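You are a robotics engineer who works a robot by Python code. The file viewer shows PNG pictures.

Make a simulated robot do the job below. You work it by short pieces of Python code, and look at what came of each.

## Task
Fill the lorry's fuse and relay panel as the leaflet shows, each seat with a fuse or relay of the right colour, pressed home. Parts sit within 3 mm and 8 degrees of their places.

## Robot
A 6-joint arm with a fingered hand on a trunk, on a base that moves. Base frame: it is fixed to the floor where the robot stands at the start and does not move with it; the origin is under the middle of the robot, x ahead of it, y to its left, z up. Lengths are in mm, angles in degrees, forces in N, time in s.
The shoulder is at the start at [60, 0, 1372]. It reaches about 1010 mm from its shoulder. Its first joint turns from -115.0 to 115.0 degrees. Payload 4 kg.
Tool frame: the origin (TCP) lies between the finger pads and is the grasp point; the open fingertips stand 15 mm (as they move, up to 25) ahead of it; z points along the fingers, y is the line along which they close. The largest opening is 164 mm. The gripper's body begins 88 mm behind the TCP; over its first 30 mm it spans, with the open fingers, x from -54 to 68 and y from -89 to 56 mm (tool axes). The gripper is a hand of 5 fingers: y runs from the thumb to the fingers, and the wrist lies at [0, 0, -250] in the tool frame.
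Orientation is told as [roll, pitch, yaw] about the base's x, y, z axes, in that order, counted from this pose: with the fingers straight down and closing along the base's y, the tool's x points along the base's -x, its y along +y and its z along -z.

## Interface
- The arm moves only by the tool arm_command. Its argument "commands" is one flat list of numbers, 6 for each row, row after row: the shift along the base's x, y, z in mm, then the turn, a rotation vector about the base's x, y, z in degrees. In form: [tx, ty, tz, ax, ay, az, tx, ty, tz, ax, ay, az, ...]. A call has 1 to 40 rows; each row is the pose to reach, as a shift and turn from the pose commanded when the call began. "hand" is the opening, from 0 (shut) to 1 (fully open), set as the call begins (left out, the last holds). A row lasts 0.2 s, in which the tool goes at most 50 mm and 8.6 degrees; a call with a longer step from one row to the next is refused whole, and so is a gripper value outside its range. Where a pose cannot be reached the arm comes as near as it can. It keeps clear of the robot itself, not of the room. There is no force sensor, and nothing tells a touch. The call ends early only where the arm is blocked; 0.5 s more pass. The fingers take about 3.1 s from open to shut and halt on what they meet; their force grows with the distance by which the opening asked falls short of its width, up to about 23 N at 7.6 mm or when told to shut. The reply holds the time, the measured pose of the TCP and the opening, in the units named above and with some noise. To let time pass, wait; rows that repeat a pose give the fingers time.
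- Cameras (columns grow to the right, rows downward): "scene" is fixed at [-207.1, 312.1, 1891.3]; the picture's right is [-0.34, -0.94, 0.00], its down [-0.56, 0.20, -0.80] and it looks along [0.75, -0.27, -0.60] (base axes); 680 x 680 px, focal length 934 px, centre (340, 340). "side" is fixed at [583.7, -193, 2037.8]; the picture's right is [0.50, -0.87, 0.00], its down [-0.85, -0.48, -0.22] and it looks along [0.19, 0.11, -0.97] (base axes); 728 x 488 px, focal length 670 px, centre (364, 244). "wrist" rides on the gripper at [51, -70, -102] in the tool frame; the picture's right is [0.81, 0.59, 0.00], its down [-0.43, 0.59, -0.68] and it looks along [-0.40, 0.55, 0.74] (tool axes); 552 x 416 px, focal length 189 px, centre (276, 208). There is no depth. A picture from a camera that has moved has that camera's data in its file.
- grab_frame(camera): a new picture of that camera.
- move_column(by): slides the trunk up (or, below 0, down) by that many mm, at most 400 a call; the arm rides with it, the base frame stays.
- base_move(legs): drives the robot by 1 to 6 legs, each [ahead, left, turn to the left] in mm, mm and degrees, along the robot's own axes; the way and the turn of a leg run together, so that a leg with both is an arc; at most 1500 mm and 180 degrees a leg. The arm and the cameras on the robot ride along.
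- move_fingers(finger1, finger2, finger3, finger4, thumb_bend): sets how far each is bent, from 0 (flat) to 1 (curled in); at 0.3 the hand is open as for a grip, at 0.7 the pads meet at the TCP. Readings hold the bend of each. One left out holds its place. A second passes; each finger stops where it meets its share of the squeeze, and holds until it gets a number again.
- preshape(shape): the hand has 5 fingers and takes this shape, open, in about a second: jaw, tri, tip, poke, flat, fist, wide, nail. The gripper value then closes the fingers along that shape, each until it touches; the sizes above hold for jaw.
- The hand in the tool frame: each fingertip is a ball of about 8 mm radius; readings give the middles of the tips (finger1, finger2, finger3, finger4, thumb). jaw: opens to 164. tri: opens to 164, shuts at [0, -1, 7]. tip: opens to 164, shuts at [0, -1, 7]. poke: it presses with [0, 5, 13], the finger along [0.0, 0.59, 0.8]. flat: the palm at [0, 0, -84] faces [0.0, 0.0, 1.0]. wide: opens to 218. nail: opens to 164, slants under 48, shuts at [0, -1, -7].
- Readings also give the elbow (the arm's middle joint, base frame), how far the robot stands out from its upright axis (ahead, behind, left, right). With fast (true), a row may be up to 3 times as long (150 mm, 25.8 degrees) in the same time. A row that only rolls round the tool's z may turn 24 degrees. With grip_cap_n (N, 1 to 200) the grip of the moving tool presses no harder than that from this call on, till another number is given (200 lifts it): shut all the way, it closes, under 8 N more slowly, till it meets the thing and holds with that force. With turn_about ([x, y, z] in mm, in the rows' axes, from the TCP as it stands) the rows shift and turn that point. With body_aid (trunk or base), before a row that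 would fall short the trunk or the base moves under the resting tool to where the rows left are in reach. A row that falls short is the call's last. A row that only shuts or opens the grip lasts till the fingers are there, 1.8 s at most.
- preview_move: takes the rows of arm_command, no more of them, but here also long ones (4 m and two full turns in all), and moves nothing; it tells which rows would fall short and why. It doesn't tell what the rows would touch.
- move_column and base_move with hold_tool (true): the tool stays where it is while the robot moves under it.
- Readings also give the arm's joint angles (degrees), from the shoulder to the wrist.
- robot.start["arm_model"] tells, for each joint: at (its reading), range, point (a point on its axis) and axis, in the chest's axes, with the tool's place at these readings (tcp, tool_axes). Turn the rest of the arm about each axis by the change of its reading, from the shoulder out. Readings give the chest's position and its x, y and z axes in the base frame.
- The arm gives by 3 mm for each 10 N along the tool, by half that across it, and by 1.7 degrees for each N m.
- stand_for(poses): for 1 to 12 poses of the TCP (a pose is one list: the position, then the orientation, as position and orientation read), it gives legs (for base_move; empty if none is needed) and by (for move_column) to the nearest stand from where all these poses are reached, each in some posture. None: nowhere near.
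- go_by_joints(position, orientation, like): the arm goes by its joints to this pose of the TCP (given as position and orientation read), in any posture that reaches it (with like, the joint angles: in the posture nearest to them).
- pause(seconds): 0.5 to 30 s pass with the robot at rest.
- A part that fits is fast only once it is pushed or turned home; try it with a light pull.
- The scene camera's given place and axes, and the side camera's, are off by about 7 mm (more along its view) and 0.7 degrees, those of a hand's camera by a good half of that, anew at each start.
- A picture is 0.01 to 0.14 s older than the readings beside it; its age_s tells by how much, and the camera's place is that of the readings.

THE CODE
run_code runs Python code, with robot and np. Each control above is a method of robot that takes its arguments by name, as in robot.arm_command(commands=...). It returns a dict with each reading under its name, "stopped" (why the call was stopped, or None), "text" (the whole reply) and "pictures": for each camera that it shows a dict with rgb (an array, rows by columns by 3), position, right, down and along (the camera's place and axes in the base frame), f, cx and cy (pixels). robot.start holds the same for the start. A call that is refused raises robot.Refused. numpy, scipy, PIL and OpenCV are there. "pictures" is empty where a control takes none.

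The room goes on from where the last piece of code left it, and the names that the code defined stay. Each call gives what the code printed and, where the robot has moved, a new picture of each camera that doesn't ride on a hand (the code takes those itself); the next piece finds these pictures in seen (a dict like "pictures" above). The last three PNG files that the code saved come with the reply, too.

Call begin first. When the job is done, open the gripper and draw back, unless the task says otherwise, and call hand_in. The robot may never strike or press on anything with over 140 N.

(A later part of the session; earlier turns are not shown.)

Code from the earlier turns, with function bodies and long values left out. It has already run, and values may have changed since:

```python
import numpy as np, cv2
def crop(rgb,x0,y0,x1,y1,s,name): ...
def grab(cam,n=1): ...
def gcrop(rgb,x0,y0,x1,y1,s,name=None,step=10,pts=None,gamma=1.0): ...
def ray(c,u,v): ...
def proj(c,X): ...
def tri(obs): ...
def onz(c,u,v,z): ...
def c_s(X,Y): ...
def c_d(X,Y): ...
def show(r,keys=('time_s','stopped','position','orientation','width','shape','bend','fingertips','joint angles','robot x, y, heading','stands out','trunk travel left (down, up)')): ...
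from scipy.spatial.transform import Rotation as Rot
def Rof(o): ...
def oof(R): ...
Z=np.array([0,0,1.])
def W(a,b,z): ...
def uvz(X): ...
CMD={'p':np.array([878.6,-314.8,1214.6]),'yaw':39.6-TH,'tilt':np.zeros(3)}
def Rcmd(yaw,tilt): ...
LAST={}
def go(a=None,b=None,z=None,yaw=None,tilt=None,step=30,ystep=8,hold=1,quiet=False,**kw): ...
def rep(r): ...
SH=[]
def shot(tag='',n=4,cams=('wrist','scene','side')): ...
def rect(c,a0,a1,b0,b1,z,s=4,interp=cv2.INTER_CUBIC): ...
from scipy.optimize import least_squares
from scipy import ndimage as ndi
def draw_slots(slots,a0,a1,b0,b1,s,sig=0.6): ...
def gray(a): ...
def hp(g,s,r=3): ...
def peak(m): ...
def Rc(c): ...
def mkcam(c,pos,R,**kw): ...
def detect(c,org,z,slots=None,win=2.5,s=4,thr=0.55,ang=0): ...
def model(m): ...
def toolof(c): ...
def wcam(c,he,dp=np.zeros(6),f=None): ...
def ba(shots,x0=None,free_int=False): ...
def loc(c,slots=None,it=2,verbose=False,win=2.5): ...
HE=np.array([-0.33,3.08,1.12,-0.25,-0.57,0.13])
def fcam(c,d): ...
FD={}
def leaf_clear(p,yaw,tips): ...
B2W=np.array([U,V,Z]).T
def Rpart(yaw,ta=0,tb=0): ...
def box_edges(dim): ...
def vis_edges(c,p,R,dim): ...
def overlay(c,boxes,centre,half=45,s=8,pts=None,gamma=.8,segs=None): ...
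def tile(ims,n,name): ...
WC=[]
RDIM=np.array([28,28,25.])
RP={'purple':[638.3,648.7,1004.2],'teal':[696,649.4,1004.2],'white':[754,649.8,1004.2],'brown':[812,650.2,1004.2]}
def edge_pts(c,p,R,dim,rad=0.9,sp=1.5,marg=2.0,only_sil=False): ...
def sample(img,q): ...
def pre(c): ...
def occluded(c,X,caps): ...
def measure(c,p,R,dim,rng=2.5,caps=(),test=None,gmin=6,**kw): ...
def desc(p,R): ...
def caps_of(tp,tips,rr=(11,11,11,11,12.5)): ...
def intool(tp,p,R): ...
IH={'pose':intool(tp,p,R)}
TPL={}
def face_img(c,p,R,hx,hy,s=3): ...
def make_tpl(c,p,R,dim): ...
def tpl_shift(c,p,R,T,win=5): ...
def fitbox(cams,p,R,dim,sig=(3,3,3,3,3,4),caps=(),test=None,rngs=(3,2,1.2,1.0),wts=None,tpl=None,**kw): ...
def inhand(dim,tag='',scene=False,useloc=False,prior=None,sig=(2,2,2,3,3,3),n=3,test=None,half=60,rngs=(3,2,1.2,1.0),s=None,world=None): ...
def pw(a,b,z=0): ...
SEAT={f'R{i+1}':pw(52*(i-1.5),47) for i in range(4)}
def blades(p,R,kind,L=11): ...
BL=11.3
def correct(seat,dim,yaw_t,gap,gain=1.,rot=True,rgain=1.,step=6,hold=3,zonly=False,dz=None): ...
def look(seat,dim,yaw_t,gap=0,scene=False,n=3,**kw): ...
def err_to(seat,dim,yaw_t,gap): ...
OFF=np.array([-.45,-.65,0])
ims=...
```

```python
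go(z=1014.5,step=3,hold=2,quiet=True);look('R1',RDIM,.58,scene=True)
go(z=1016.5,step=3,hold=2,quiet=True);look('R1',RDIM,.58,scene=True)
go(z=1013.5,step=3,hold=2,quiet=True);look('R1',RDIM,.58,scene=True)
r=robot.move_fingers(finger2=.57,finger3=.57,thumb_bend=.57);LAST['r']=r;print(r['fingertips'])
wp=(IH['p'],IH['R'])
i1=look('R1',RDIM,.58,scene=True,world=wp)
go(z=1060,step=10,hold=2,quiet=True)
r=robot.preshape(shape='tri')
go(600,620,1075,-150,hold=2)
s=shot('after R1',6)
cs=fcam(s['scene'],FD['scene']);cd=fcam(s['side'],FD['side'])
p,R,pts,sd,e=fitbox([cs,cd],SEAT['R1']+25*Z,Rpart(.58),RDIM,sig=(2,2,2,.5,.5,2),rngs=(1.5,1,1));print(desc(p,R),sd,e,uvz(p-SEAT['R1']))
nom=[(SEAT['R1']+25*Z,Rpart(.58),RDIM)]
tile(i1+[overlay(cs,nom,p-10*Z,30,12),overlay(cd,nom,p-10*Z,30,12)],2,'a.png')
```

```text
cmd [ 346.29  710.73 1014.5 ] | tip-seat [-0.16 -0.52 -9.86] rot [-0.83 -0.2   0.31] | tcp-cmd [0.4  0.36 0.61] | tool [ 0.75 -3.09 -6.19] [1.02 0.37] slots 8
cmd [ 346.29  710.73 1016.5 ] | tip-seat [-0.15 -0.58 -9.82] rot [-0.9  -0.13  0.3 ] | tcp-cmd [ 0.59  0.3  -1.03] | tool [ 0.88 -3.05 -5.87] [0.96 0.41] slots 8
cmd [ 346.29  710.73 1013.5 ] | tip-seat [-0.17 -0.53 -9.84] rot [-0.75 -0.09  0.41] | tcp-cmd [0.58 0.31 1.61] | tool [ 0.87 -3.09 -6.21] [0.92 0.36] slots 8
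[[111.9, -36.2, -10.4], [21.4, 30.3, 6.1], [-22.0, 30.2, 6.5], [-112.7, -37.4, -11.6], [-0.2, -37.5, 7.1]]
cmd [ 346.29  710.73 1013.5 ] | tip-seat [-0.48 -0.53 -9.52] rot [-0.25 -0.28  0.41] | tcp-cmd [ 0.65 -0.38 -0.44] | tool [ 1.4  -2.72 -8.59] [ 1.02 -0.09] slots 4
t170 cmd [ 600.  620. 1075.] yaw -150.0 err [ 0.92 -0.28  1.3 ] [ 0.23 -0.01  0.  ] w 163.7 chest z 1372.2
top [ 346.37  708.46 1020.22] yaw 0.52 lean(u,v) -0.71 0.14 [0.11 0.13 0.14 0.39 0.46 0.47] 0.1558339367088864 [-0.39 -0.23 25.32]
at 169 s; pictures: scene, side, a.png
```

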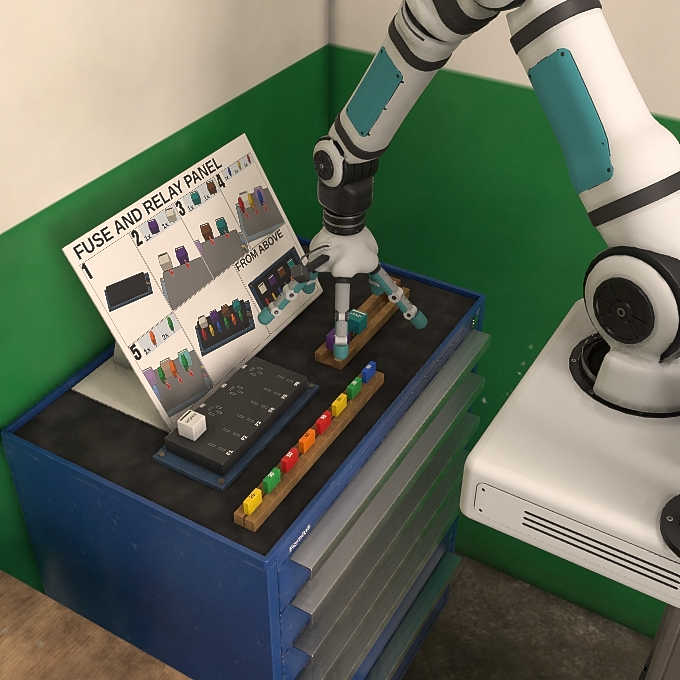

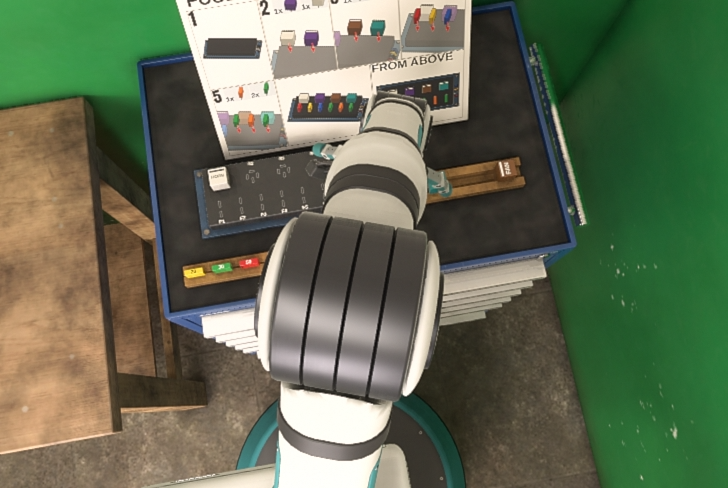

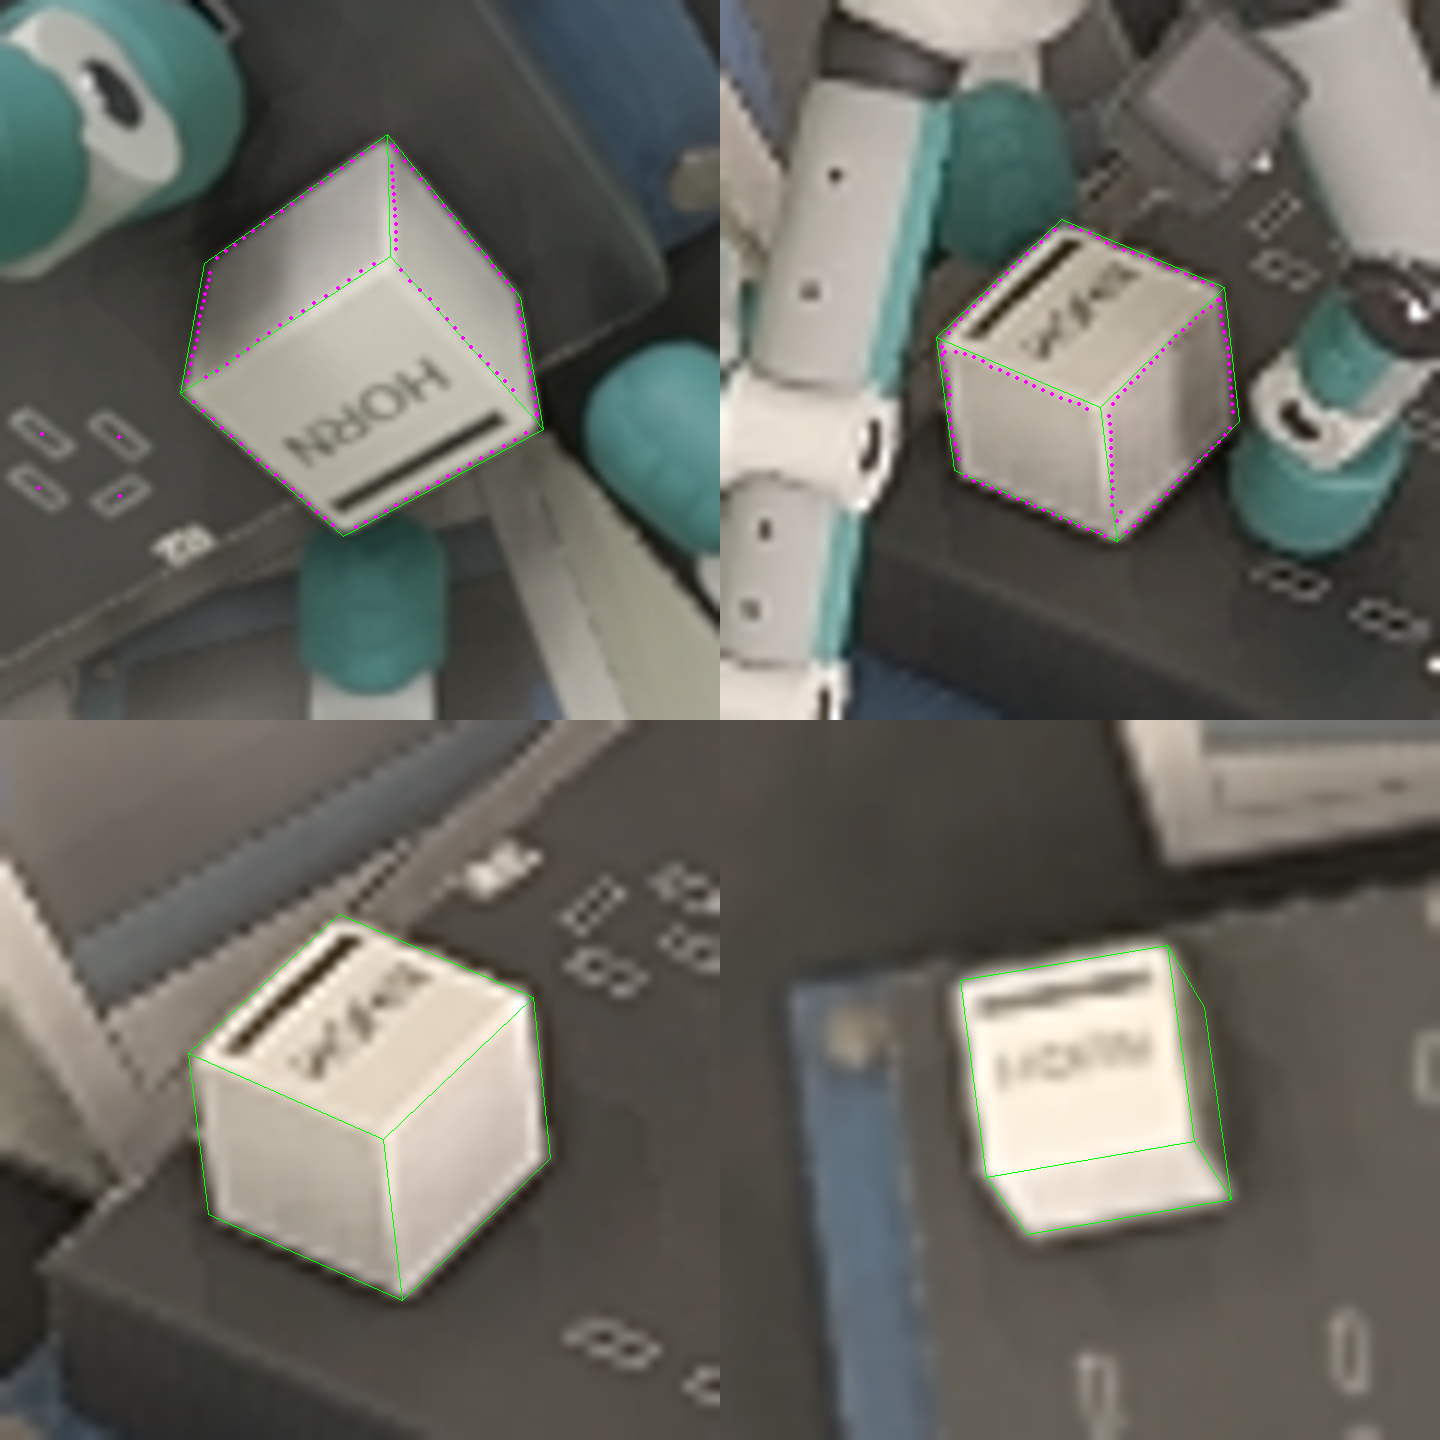

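```python
def fitbox(cams,p,R,dim,sig=(3,3,3,3,3,4),caps=(),test=None,rngs=(3,2,1.2,1.0),wts=None,tpl=None,free=False,**kw):
    if tpl is not None:
        m,p2,R2=tpl_shift(cams[0],p,R,tpl)
        if m>.6: p,R=p2,R2;rngs=(1.8,1.4,1.0,1.0)
        else: print('template weak',m);tpl=None
    if tpl is not None:
        hx,hy=tpl['hx'],tpl['hy'];xs=(np.arange(int(2*hx*3))+.5)/3-hx;ys=hy-(np.arange(int(2*hy*3))+.5)/3
        A,B=np.meshgrid(xs[1::2],ys[1::2]);TX=np.stack([A.ravel(),B.ravel(),0*A.ravel()],1);TV=tpl['im'][1::2,1::2].ravel()
        ok=~occluded(cams[0],p+TX@R.T+R[:,2]*3,[(S,r_-3) for S,r_ in caps]);TX,TV=TX[ok],TV[ok]
        G=pre(cams[0]).mean(2);Bm=np.c_[TV,np.ones(len(TV)),TX[:,:2]];Pj=np.linalg.pinv(Bm)
    p0,Rr=p.copy(),R.copy();nc=len(cams);d=np.zeros(6+(nc+1 if free else 0));sig=np.r_[sig,[.4]*(len(d)-6)]
    pose=lambda d:(p0+B2W@d[:3],Rot.from_rotvec(B2W@d[3:6],degrees=True).as_matrix()@Rr)
    for rng in rngs:
        ms=[measure(c,*pose(d),dim,rng if c['f']<300 else min(rng,1.3),caps,test,**kw) for c in cams]
        dat=[(i,c,*[np.array([m[j] for m in mm]) for j in range(4)],(wts or [1]*9)[i]) for i,(c,mm) in enumerate(zip(cams,ms)) if mm]
        def f(d):
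            p,R=pose(d);out=[(((proj(c,p+X@R.T)-q)*n).sum(1)+((w>.9)*d[6+i] if free else 0))*w*ww/.3 for i,c,X,q,n,w,ww in dat]+[d/sig]
            if tpl is not None:
                q=proj(cams[0],p+(TX*(1+(d[-1]/20 if free else 0)))@R.T);val=ndi.map_coordinates(G,[q[:,1]-.5,q[:,0]-.5],order=3,prefilter=False);co=Pj@val
                out.append((val-Bm@co)/(abs(co[0])*TV.std())/1.2)
            return np.concatenate(out)
        o=least_squares(f,d,loss='cauchy' if rng<2.5 else 'soft_l1');d=o.x
    sd=np.sqrt(np.diag(np.linalg.inv(o.jac.T@o.jac)));ne=sum(len(m) for m in ms);IH['extra']=d[6:]
    return (*pose(d),[[m[1] for m in mm] for mm in ms],sd,np.median(abs(o.fun[:ne]))*.3)
def caps_of(tp,tips,rr=(11,11,11,11,12.5)):
    p,R=tp;out=[]
    for t,r_ in zip(tips,rr):
        t=np.array(t,float);r0=np.linalg.norm(t[:2]);rad=np.r_[t[:2]/r0,0];base=rad*46+np.array([0,0,-92])
        if r0<45:
            knee=t+rad*(31 if r0<30 else 25)+np.array([0,0,-45])
            P=[t+(knee-t)*k for k in np.linspace(0,1,9)]+[knee+(base-knee)*k for k in np.linspace(.15,1,7)]
            P[1]=P[1]+rad*1;P[2]=P[2]+rad*2;P[3]=P[3]+rad*2
        else: P=[t+(base-t)*k for k in np.linspace(0,1,15)]
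        for k,q in enumerate(P): out.append((p+R@q,r_-1.5*(k==0)))
    return out
def inhand(dim,tag='',scene=False,useloc=False,prior=None,sig=(2,2,2,3,3,3),n=3,test=None,half=60,rngs=(3,2,1.2,1.0),s=None,world=None,free=False):
    s=s or shot(tag,n,cams=('wrist','scene'));tp=None;det={}
    if useloc: c,tp,det=loc(s['wrist'],slots=useloc if isinstance(useloc,list) else IH.get('slots'))
    if tp is None: c=wcam(s['wrist'],HE);tp=toolof(s['wrist'])
    caps=caps_of(tp,s['r']['fingertips']);cs=fcam(s['scene'],FD['scene'])
    pt,Rt=prior or (intool(tp,*world) if world else IH['pose'])
    p,R,pts,sd,e=fitbox([c,cs] if scene else [c],tp[0]+tp[1]@pt,tp[1]@Rt,dim,sig=sig,caps=caps,test=test or IH.get('test'),rngs=rngs,tpl=IH.get('tpl'),free=free)
    IH['pose']=intool(tp,p,R);dv=p-c['position'];IH['dist']=np.linalg.norm(dv)
    IH.update(c=c,cs=cs,p=p+(0 if free else IH.get('dray',0))*dv/IH['dist'],praw=p,R=R,tp=tp,det=det,pts=pts)
    Q=IH['pose'][1];print(tag,desc(p,R),'| tool',IH['pose'][0],'up',Q[:2,2]*57.3,'| sd',sd[:3],'e %.2f'%e,'slots',len(det),'dist %.2f'%IH['dist'],IH['extra'])
    return [overlay(c,[(p,R,dim)],p-8*Z,half,int(360/half),pts[0]+[v[0] for v in det.values()]),overlay(cs,[(p,R,dim)],p-10*Z,36,10,pts[1] if scene else None)]
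ims=[]
for s in [x for x in SH if x['tag']=='w']:
    pr=(np.array([.6,-2.7,-5.4]),IH['pose'][1])
    inhand(RDIM,'w',useloc=True,s=s,prior=pr);d0=IH['dist']
    i=inhand(RDIM,'w+s',useloc=True,s=s,scene=True,free=True);print('dray',IH['dist']-d0);ims+=i
tile([cv2.resize(i,None,fx=.7,fy=.7,interpolation=cv2.INTER_AREA) for i in ims[0::2]+ims[1::2]],3,'a.png')
```

```text
w top [ 433.38  657.14 1055.44] yaw 35.97 lean(u,v) -0.29 -0.47 | tool [ 0.52 -2.75 -5.51] up [ 0.73 -0.49] | sd [0.06 0.21 0.22] e 0.12 slots 11 dist 125.41 []
w+s top [ 433.51  657.53 1054.93] yaw 36.22 lean(u,v) 0.11 -0.36 | tool [ 0.2 -2.5 -5. ] up [ 0.34 -0.62] | sd [0.07 0.17 0.2 ] e 0.13 slots 11 dist 126.06 [0.06 0.26 0.32]
dray 0.6434877296516248
w top [ 428.12  658.65 1055.56] yaw -35.04 lean(u,v) -1.29 0.67 | tool [ 0.78 -2.9  -5.77] up [ 1.53 -0.17] | sd [0.18 0.08 0.2 ] e 0.13 slots 19 dist 125.03 []
w+s top [ 427.99  658.62 1055.72] yaw -34.99 lean(u,v) -1.35 0.67 | tool [ 0.87 -2.99 -5.93] up [ 1.58 -0.2 ] | sd [0.32 0.12 0.41] e 0.12 slots 19 dist 124.83 [-0.05 -0.05 -0.09]
dray -0.20718651750645734
w top [ 430.15  657.02 1055.73] yaw 0.10 lean(u,v) -1.68 -0.13 | tool [ 0.89 -3.   -5.88] up [ 1.5  -0.27] | sd [0.12 0.16 0.2 ] e 0.12 slots 19 dist 124.85 []
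w+s top [ 430.75  657.83 1054.48] yaw 0.09 lean(u,v) -1.71 0.08 | tool [ 0.3  -2.18 -4.63] up [ 1.53 -0.06] | sd [0.14 0.17 0.24] e 0.12 slots 19 dist 126.46 [0.26 0.17 0.32]
dray 1.6056087080867343
at 169 s; pictures: a.png
```

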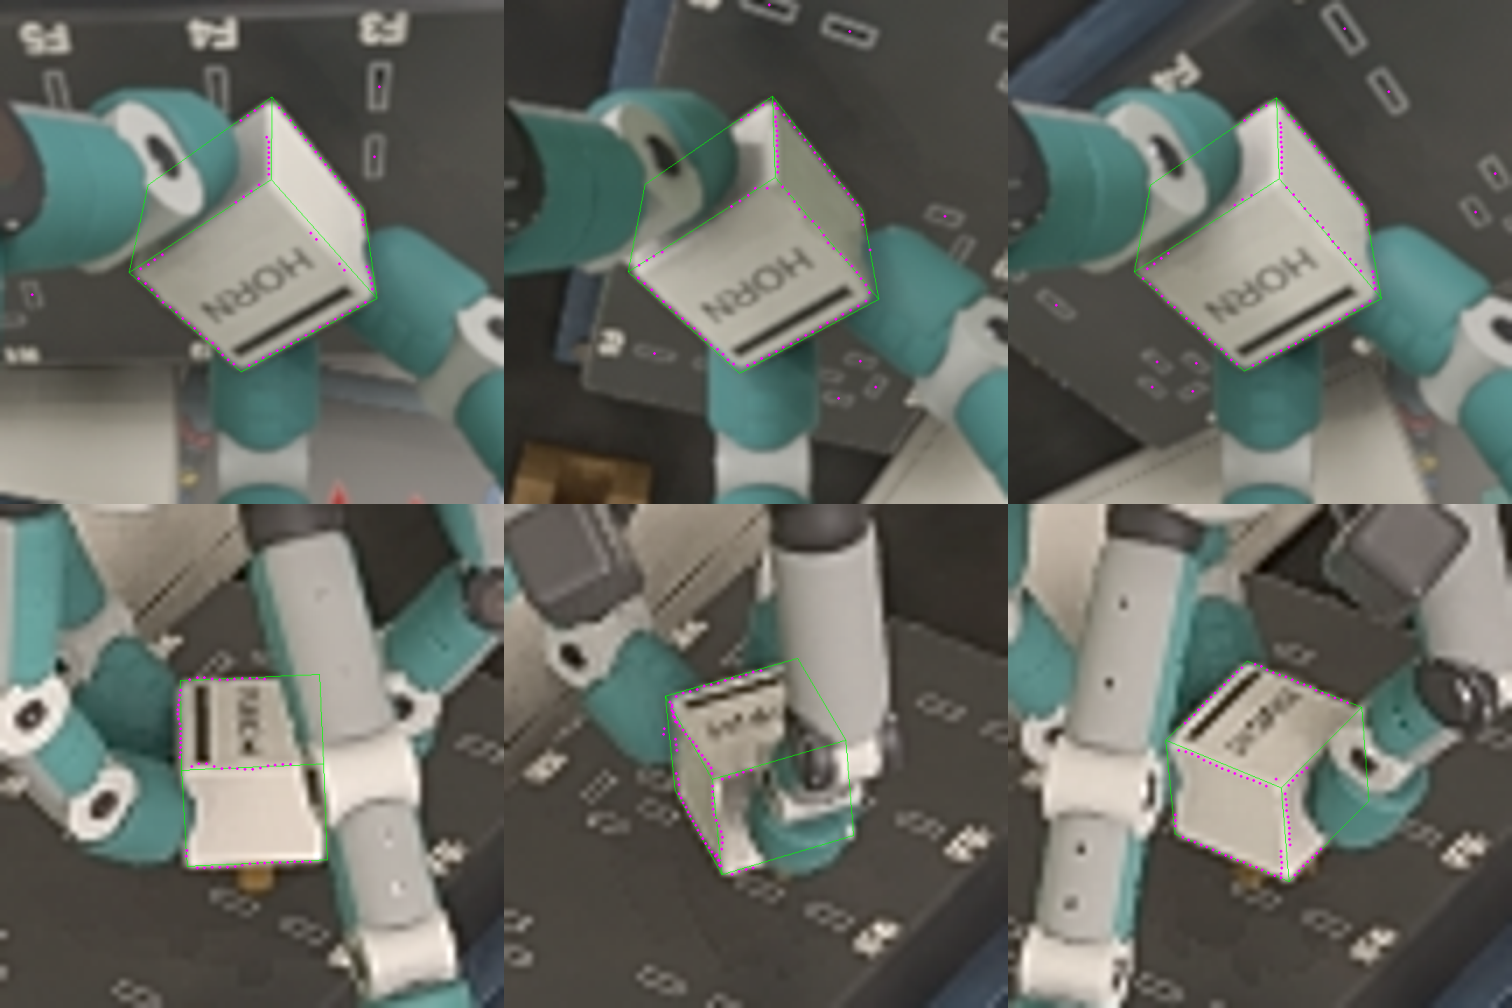

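```python
OFF=np.zeros(3);BL=11.0
IH.clear()
go(638.4,646.4,1060,-269.4,hand=0.29,hold=6);print(LAST['r']['joint angles'])
go(z=1030,step=12,hold=3)
wp=(W(*RP['purple']),Rpart(180.58))
i1=inhand(RDIM,'hover',useloc=True,world=wp,sig=(2,2,2,.2,.2,2))
i2=inhand(RDIM,'hover',useloc=True,world=wp,sig=(2,2,.1,.2,.2,2),s=SH[-1],free=True,rngs=(1.5,1,1))
print(LAST['r']['fingertips'])
tile(i2+[cv2.resize(SH[-1]['wrist']['rgb'],None,fx=1.3,fy=1.3)],2,'a.png')
```

```text
t174 cmd [ 638.4  646.4 1060. ] yaw -269.4 err [ 1.1  -0.52  0.4 ] [-0.21  0.05 -0.09] w 48.2 chest z 1372.2
[22.4, 39.8, 0.0, 104.7, 1.5, 36.1, 156.0]
t176 cmd [ 638.4  646.4 1030. ] yaw -269.4 err [ 0.8  -0.41  0.1 ] [-0.21  0.05 -0.09] w 48.2 chest z 1372.2
hover top [ 638.07  647.62 1002.53] yaw -178.33 lean(u,v) -1.07 -0.01 | tool [-1.74 -1.58 27.24] up [-2.08  0.35] | sd [0.19 0.22 0.39] e 0.20 slots 10 dist 153.07 []
hover top [ 638.68  648.4  1004.19] yaw -178.16 lean(u,v) -1.45 -0.04 | tool [-1.15 -2.35 25.56] up [-2.46  0.37] | sd [0.11 0.1  0.1 ] e 0.19 slots 10 dist 151.13 [-0.27  0.  ]
[[111.9, -35.5, -8.8], [18.5, 25.5, 5.9], [-18.6, 26.7, 6.0], [-111.8, -35.6, -9.5], [0.8, -32.5, 7.1]]
at 176 s; pictures: scene, side, a.png
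```

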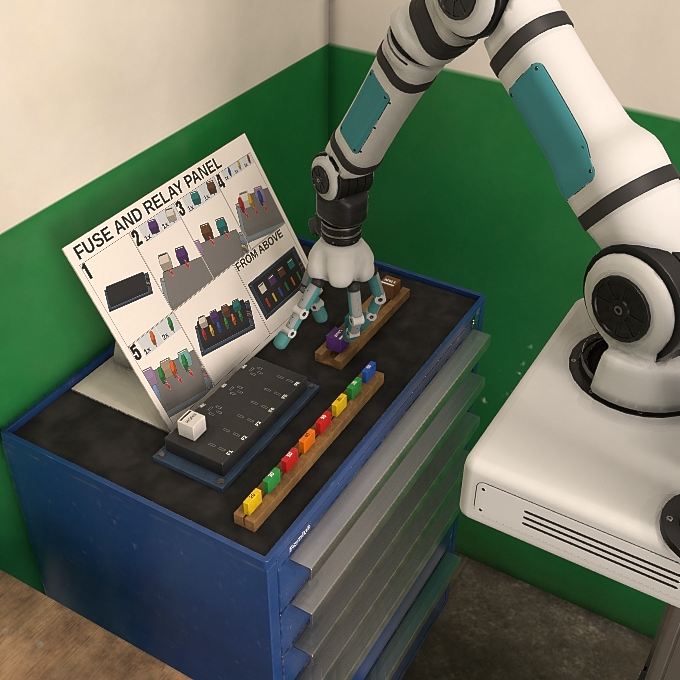

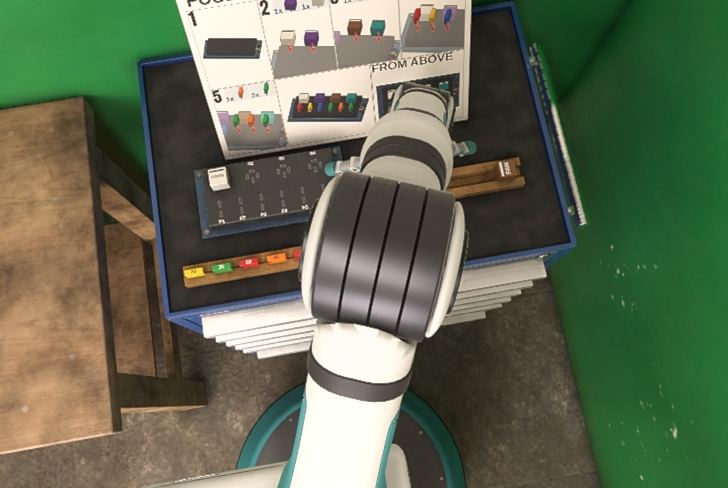

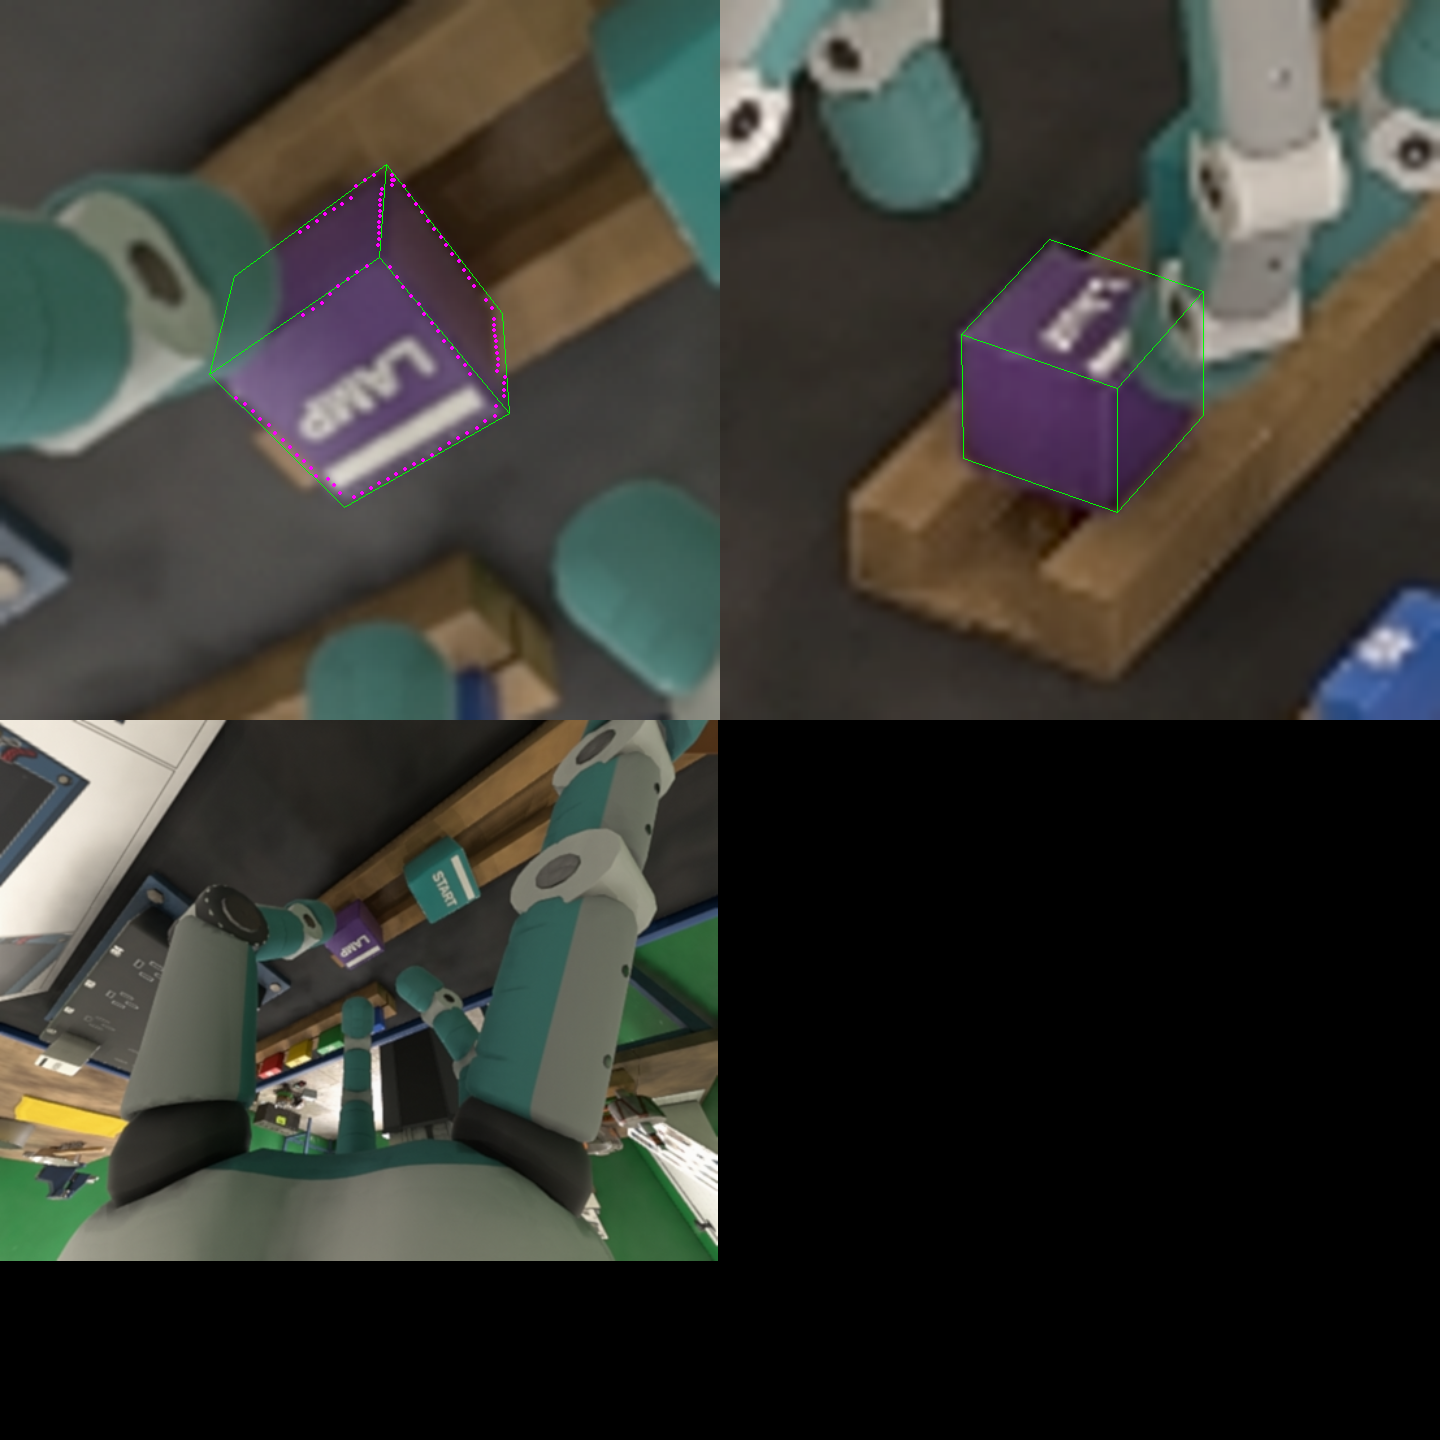

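```python
def rob(r,k=1.): return np.sign(r)*k*np.sqrt(np.log1p((r/k)**2))
def fitbox(cams,p,R,dim,sig=(3,3,3,3,3,4),caps=(),test=None,rngs=(3,2,1.2,1.0),wts=None,tpl=None,free=False,**kw):
    p0,Rr=p.copy(),R.copy();nc=len(cams);d=np.zeros(6+(nc+1 if free else 0));sig=np.r_[sig,[.4]*(len(d)-6)]
    if tpl is not None:
        m,p2,R2=tpl_shift(cams[0],p,R,tpl)
        if m>.6: d[:3]=B2W.T@(p2-p);d[3:6]=B2W.T@Rot.from_matrix(R2@R.T).as_rotvec(degrees=True);p,R=p2,R2;rngs=(1.8,1.4,1.0,1.0)
        else: print('template weak',m);tpl=None
    if tpl is not None:
        hx,hy=tpl['hx'],tpl['hy'];xs=(np.arange(int(2*hx*3))+.5)/3-hx;ys=hy-(np.arange(int(2*hy*3))+.5)/3
        A,B=np.meshgrid(xs[1::2],ys[1::2]);TX=np.stack([A.ravel(),B.ravel(),0*A.ravel()],1);TV=tpl['im'][1::2,1::2].ravel()
        ok=~occluded(cams[0],p+TX@R.T+R[:,2]*3,[(S,r_-3) for S,r_ in caps]);TX,TV=TX[ok],TV[ok]
        G=pre(cams[0]).mean(2);Bm=np.c_[TV,np.ones(len(TV)),TX[:,:2]];Pj=np.linalg.pinv(Bm)
    pose=lambda d:(p0+B2W@d[:3],Rot.from_rotvec(B2W@d[3:6],degrees=True).as_matrix()@Rr)
    for rng in rngs:
        ms=[measure(c,*pose(d),dim,rng if c['f']<300 else min(rng,1.3),caps,test,**kw) for c in cams]
        dat=[(i,c,*[np.array([m[j] for m in mm]) for j in range(4)],(wts or [1]*9)[i]) for i,(c,mm) in enumerate(zip(cams,ms)) if mm]
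        def f(d):
            p,R=pose(d);out=[rob((((proj(c,p+X@R.T)-q)*n).sum(1)+((w>.9)*d[6+i] if free else 0))/.3,1 if rng<2.5 else 3)*w*ww for i,c,X,q,n,w,ww in dat]+[d/sig]
            if tpl is not None:
                q=proj(cams[0],p+(TX*(1+(d[-1]/20 if free else 0)))@R.T);val=ndi.map_coordinates(G,[q[:,1]-.5,q[:,0]-.5],order=3,prefilter=False);co=Pj@val
                out.append(rob((val-Bm@co)/(abs(co[0])*TV.std())/.8))
            return np.concatenate(out)
        o=least_squares(f,d);d=o.x
    sd=np.sqrt(np.diag(np.linalg.inv(o.jac.T@o.jac)));ne=sum(len(m) for m in ms);IH['extra']=d[6:]
    return (*pose(d),[[m[1] for m in mm] for mm in ms],sd,np.median(abs(o.fun[:ne]))*.3)
def barpos(c,p,R):
    g=gray(face_img(c,p,R,13,13,6));g=abs(g-np.median(g[100:150,20:136]))
    sub=g[:40];m=np.clip(sub-.35*sub[8:32,30:126].max(),0,None);m[:6]=0;m[:,:5]=0;m[:,-5:]=0
    ys,xs=np.mgrid[:40,:156];cx=(m*xs).sum()/m.sum();cy=(m*ys).sum()/m.sum()
    sl=(m*(xs-cx)*(ys-cy)).sum()/(m*(xs-cx)**2).sum()
    return np.array([(cx+.5)/6-13,13-(cy+.5)/6,-np.degrees(sl),np.sqrt(12*(m*(xs-cx)**2).sum()/m.sum())/6])
ims=[]
for ci,k,yw in [(3,'purple',180.58),(4,'purple',180.58),(4,'teal',-89.42),(4,'white',.58),(5,'white',.58),(5,'teal',-89.42),(6,'teal',-89.42),(6,'purple',180.58)]:
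    p,R,pts,sd,e=fitbox([WC[ci]],W(*RP[k]),Rpart(yw),RDIM,sig=(2,2,.05,.05,.05,2),free=True,rngs=(2,1.3,1))
    print(ci,k,desc(p,R),IH['extra'],'bar',barpos(WC[ci],p,R));ims.append(face_img(WC[ci],p,R,16,16,8))
go(z=999,step=10,hold=3)
i2=inhand(RDIM,'down',useloc=True,world=wp,sig=(2,2,.05,.05,.05,2),free=True,rngs=(2,1.3,1));print(barpos(IH['c'],IH['p'],IH['R']))
tile(ims,4,'b.png');tile(i2,2,'a.png')
```

```text
3 purple top [ 638.06  648.83 1004.2 ] yaw -179.63 lean(u,v) -0.01 0.00 [-0.02  0.  ] bar [ 0.17  9.48  0.35 23.7 ]
4 purple top [ 638.2   648.68 1004.2 ] yaw -179.72 lean(u,v) -0.01 -0.00 [0.15 0.  ] bar [ 0.09  9.52  0.34 23.78]
4 teal top [ 696.17  649.31 1004.2 ] yaw -89.63 lean(u,v) 0.00 -0.01 [0.13 0.  ] bar [ 0.39  9.52  0.3  23.79]
4 white top [ 754.09  649.85 1004.2 ] yaw 0.37 lean(u,v) 0.00 -0.00 [0.12 0.  ] bar [ 0.08  9.56  0.14 22.7 ]
5 white top [ 753.17  649.41 1004.2 ] yaw 0.60 lean(u,v) 0.01 -0.01 [0.29 0.  ] bar [ 0.42  9.6   0.03 22.92]
5 teal top [ 694.78  648.77 1004.2 ] yaw -89.75 lean(u,v) 0.00 -0.00 [0.14 0.  ] bar [-0.1   9.64  0.29 23.81]
6 teal top [ 696.49  648.94 1004.2 ] yaw -89.53 lean(u,v) 0.00 -0.01 [0.17 0.  ] bar [-0.12  9.41 -0.13 23.94]
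6 purple top [ 638.58  648.31 1004.2 ] yaw -179.49 lean(u,v) -0.00 0.00 [0.05 0.  ] bar [ 0.02  9.41  0.14 23.62]
t177 cmd [638.4 646.4 999. ] yaw -269.4 err [0.79 0.37 0.4 ] [-0.21  0.05 -0.09] w 48.2 chest z 1372.2
down top [ 638.49  649.1  1004.2 ] yaw 179.54 lean(u,v) -0.00 -0.01 | tool [-0.52 -1.22 -5.16] up [-1.09  0.4 ] | sd [0.06 0.06 0.05] e 0.20 slots 10 dist 126.88 [0.04 0.  ]
[-0.86  9.56  1.09 24.55]
at 177 s; pictures: scene, side, b.png, a.png
```

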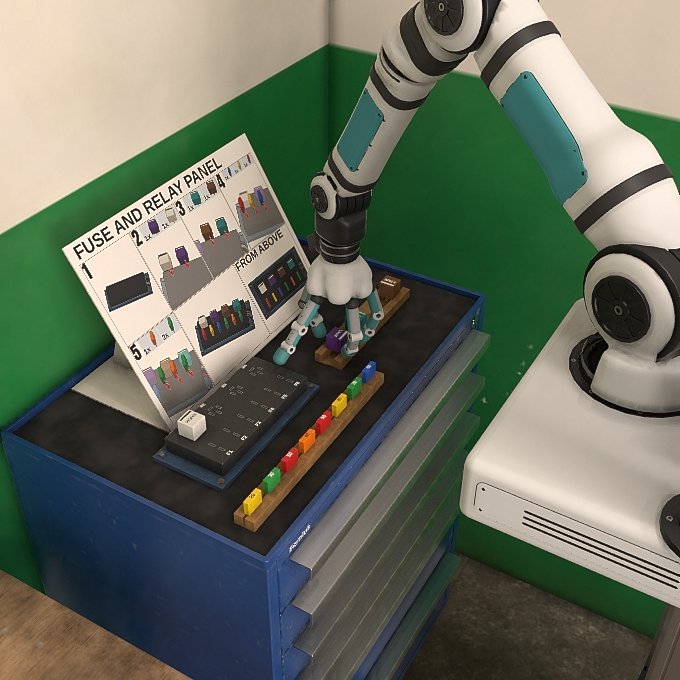

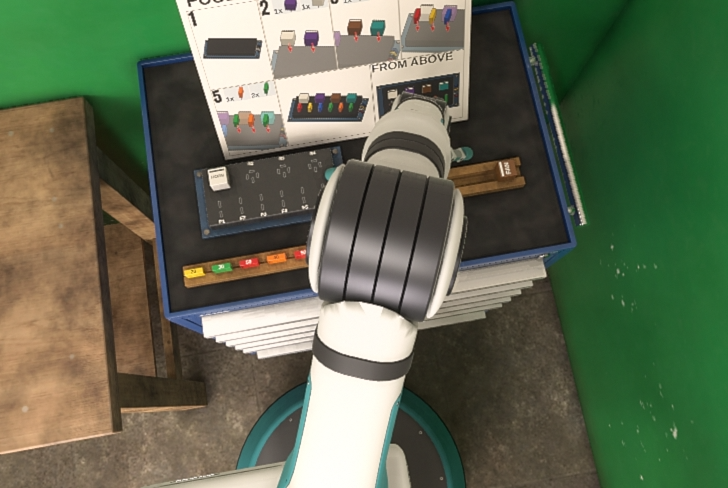

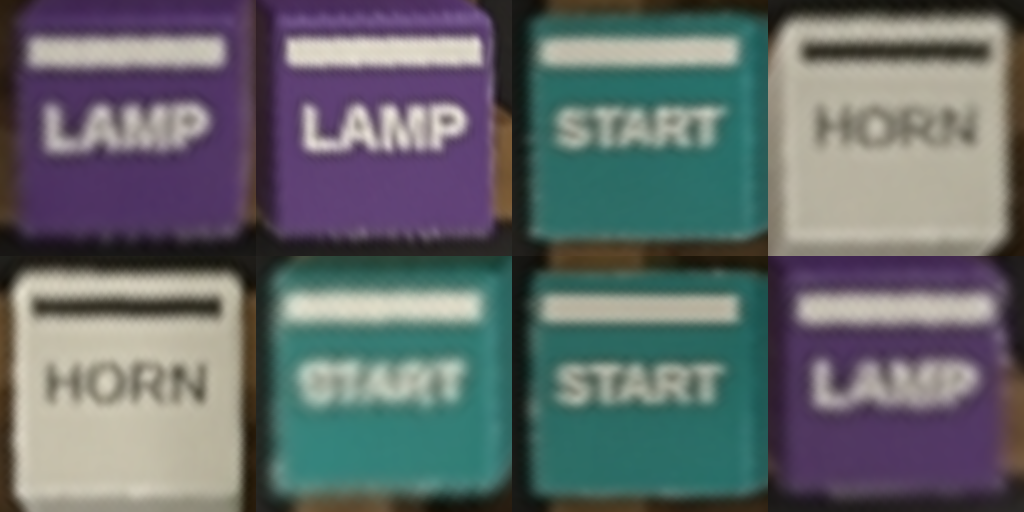

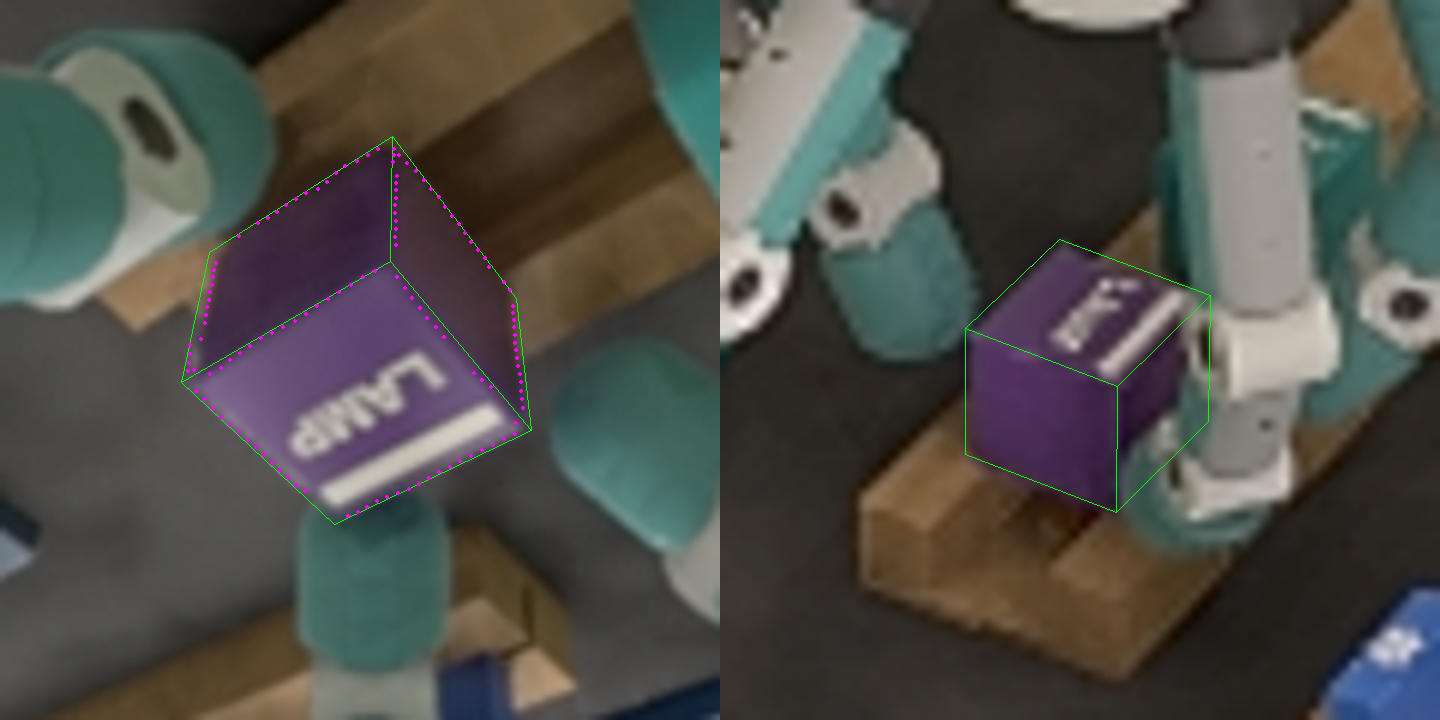

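```python
def relay_tpl(views):
    ims=[]
    for c,p,R in views:
        p,R,pts,sd,e=fitbox([c],p,R,RDIM,sig=(2,2,.05,.05,.05,2),free=True,rngs=(2,1.3,1))
        for it in range(3):
            b=barpos(c,p,R);bc=p+R@np.array([b[0],b[1],0]);R=R@Rot.from_euler('z',b[2]*.7,degrees=True).as_matrix();p=bc-R@np.array([0,9.5,0])
        g=gray(face_img(c,p,R,13,12));ims.append((g-g.mean())/g.std());print('tpl',desc(p,R),barpos(c,p,R))
    return dict(hx=13,hy=12,im=np.mean(ims,0).astype(np.float32))
TPL['purple']=relay_tpl([(WC[i],W(*RP['purple']),Rpart(180.58)) for i in (3,4,6)])
TPL['teal']=relay_tpl([(WC[i],W(*RP['teal']),Rpart(-89.42)) for i in (4,6)])
IH['tpl']=TPL['purple']
i2=inhand(RDIM,'down',useloc=True,world=wp,sig=(2,2,2,.05,.05,2),s=SH[-1])
i2=inhand(RDIM,'down',useloc=True,world=wp,sig=(2,2,.05,.05,.05,2),s=SH[-1],free=True)
def centre(target,**kw):
    d=IH['tp'][1]@np.r_[IH['pose'][0][:2]-target,0];q=uvz(CMD['p']+d);return go(q[0],q[1],hold=3,**kw)
centre(np.array([0,-2.3]))
i1=inhand(RDIM,'centred',useloc=True,world=wp,sig=(2,2,.05,.05,.05,2),free=True)
r=robot.move_fingers(finger2=.75,finger3=.75,thumb_bend=.75);print(r['bend'],r['fingertips'])
r=robot.pause(seconds=1);LAST['r']=r;print(r['bend'],r['fingertips'])
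i2=inhand(RDIM,'shut',useloc=True)
tile(i1+i2,2,'a.png')
```

```text
tpl top [ 637.78  648.85 1004.2 ] yaw -179.29 lean(u,v) -0.01 0.00 [ 0.    9.5   0.01 23.6 ]
tpl top [ 638.03  648.66 1004.2 ] yaw -179.39 lean(u,v) -0.01 -0.00 [-0.    9.5   0.01 23.78]
tpl top [ 638.54  648.4  1004.2 ] yaw -179.36 lean(u,v) -0.00 0.00 [ 0.    9.5   0.   23.62]
tpl top [ 696.2  648.7 1004.2] yaw -89.34 lean(u,v) 0.00 -0.01 [ 0.01  9.5   0.01 23.5 ]
tpl top [ 696.39  649.12 1004.2 ] yaw -89.66 lean(u,v) 0.00 -0.01 [-0.    9.5  -0.   23.91]
down top [ 638.15  648.78 1003.88] yaw -179.43 lean(u,v) -0.02 -0.00 | tool [-0.86 -0.9  -4.83] up [-1.11  0.4 ] | sd [0.1  0.12 0.17] e 0.21 slots 10 dist 127.43 []
down top [ 638.32  649.   1004.2 ] yaw -179.44 lean(u,v) -0.02 -0.01 | tool [-0.69 -1.12 -5.15] up [-1.1  0.4] | sd [0.04 0.04 0.05] e 0.22 slots 10 dist 127.01 [-0.07 -0.07]
t178 cmd [637.71 645.21 999.  ] yaw -269.4 err [-0.13  0.55  0.8 ] [-0.21  0.05 -0.09] w 48.2 chest z 1372.2
centred top [ 638.24  649.11 1004.2 ] yaw -179.55 lean(u,v) -0.01 0.00 | tool [ 0.02 -2.79 -5.19] up [-1.13  0.44] | sd [0.04 0.04 0.05] e 0.22 slots 12 dist 125.84 [-0.12 -0.16]
[0.0, 0.6, 0.6, 0.0, 0.7] [[111.9, -35.5, -8.8], [13.1, 19.5, 11.3], [-14.1, 20.9, 10.8], [-111.8, -35.6, -9.5], [0.2, -18.2, 11.1]]
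[0.0, 0.6, 0.6, 0.0, 0.7] [[111.9, -35.5, -8.8], [13.1, 19.5, 11.3], [-14.2, 19.9, 11.4], [-111.8, -35.6, -9.5], [-0.1, -19.2, 11.2]]
shut top [ 638.74  647.42 1004.34] yaw -179.43 lean(u,v) -0.58 -0.12 | tool [-0.26  0.65 -2.26] up [-1.53  0.27] | sd [0.12 0.15 0.21] e 0.15 slots 9 dist 129.94 []
at 180 s; pictures: scene, side, a.png
```

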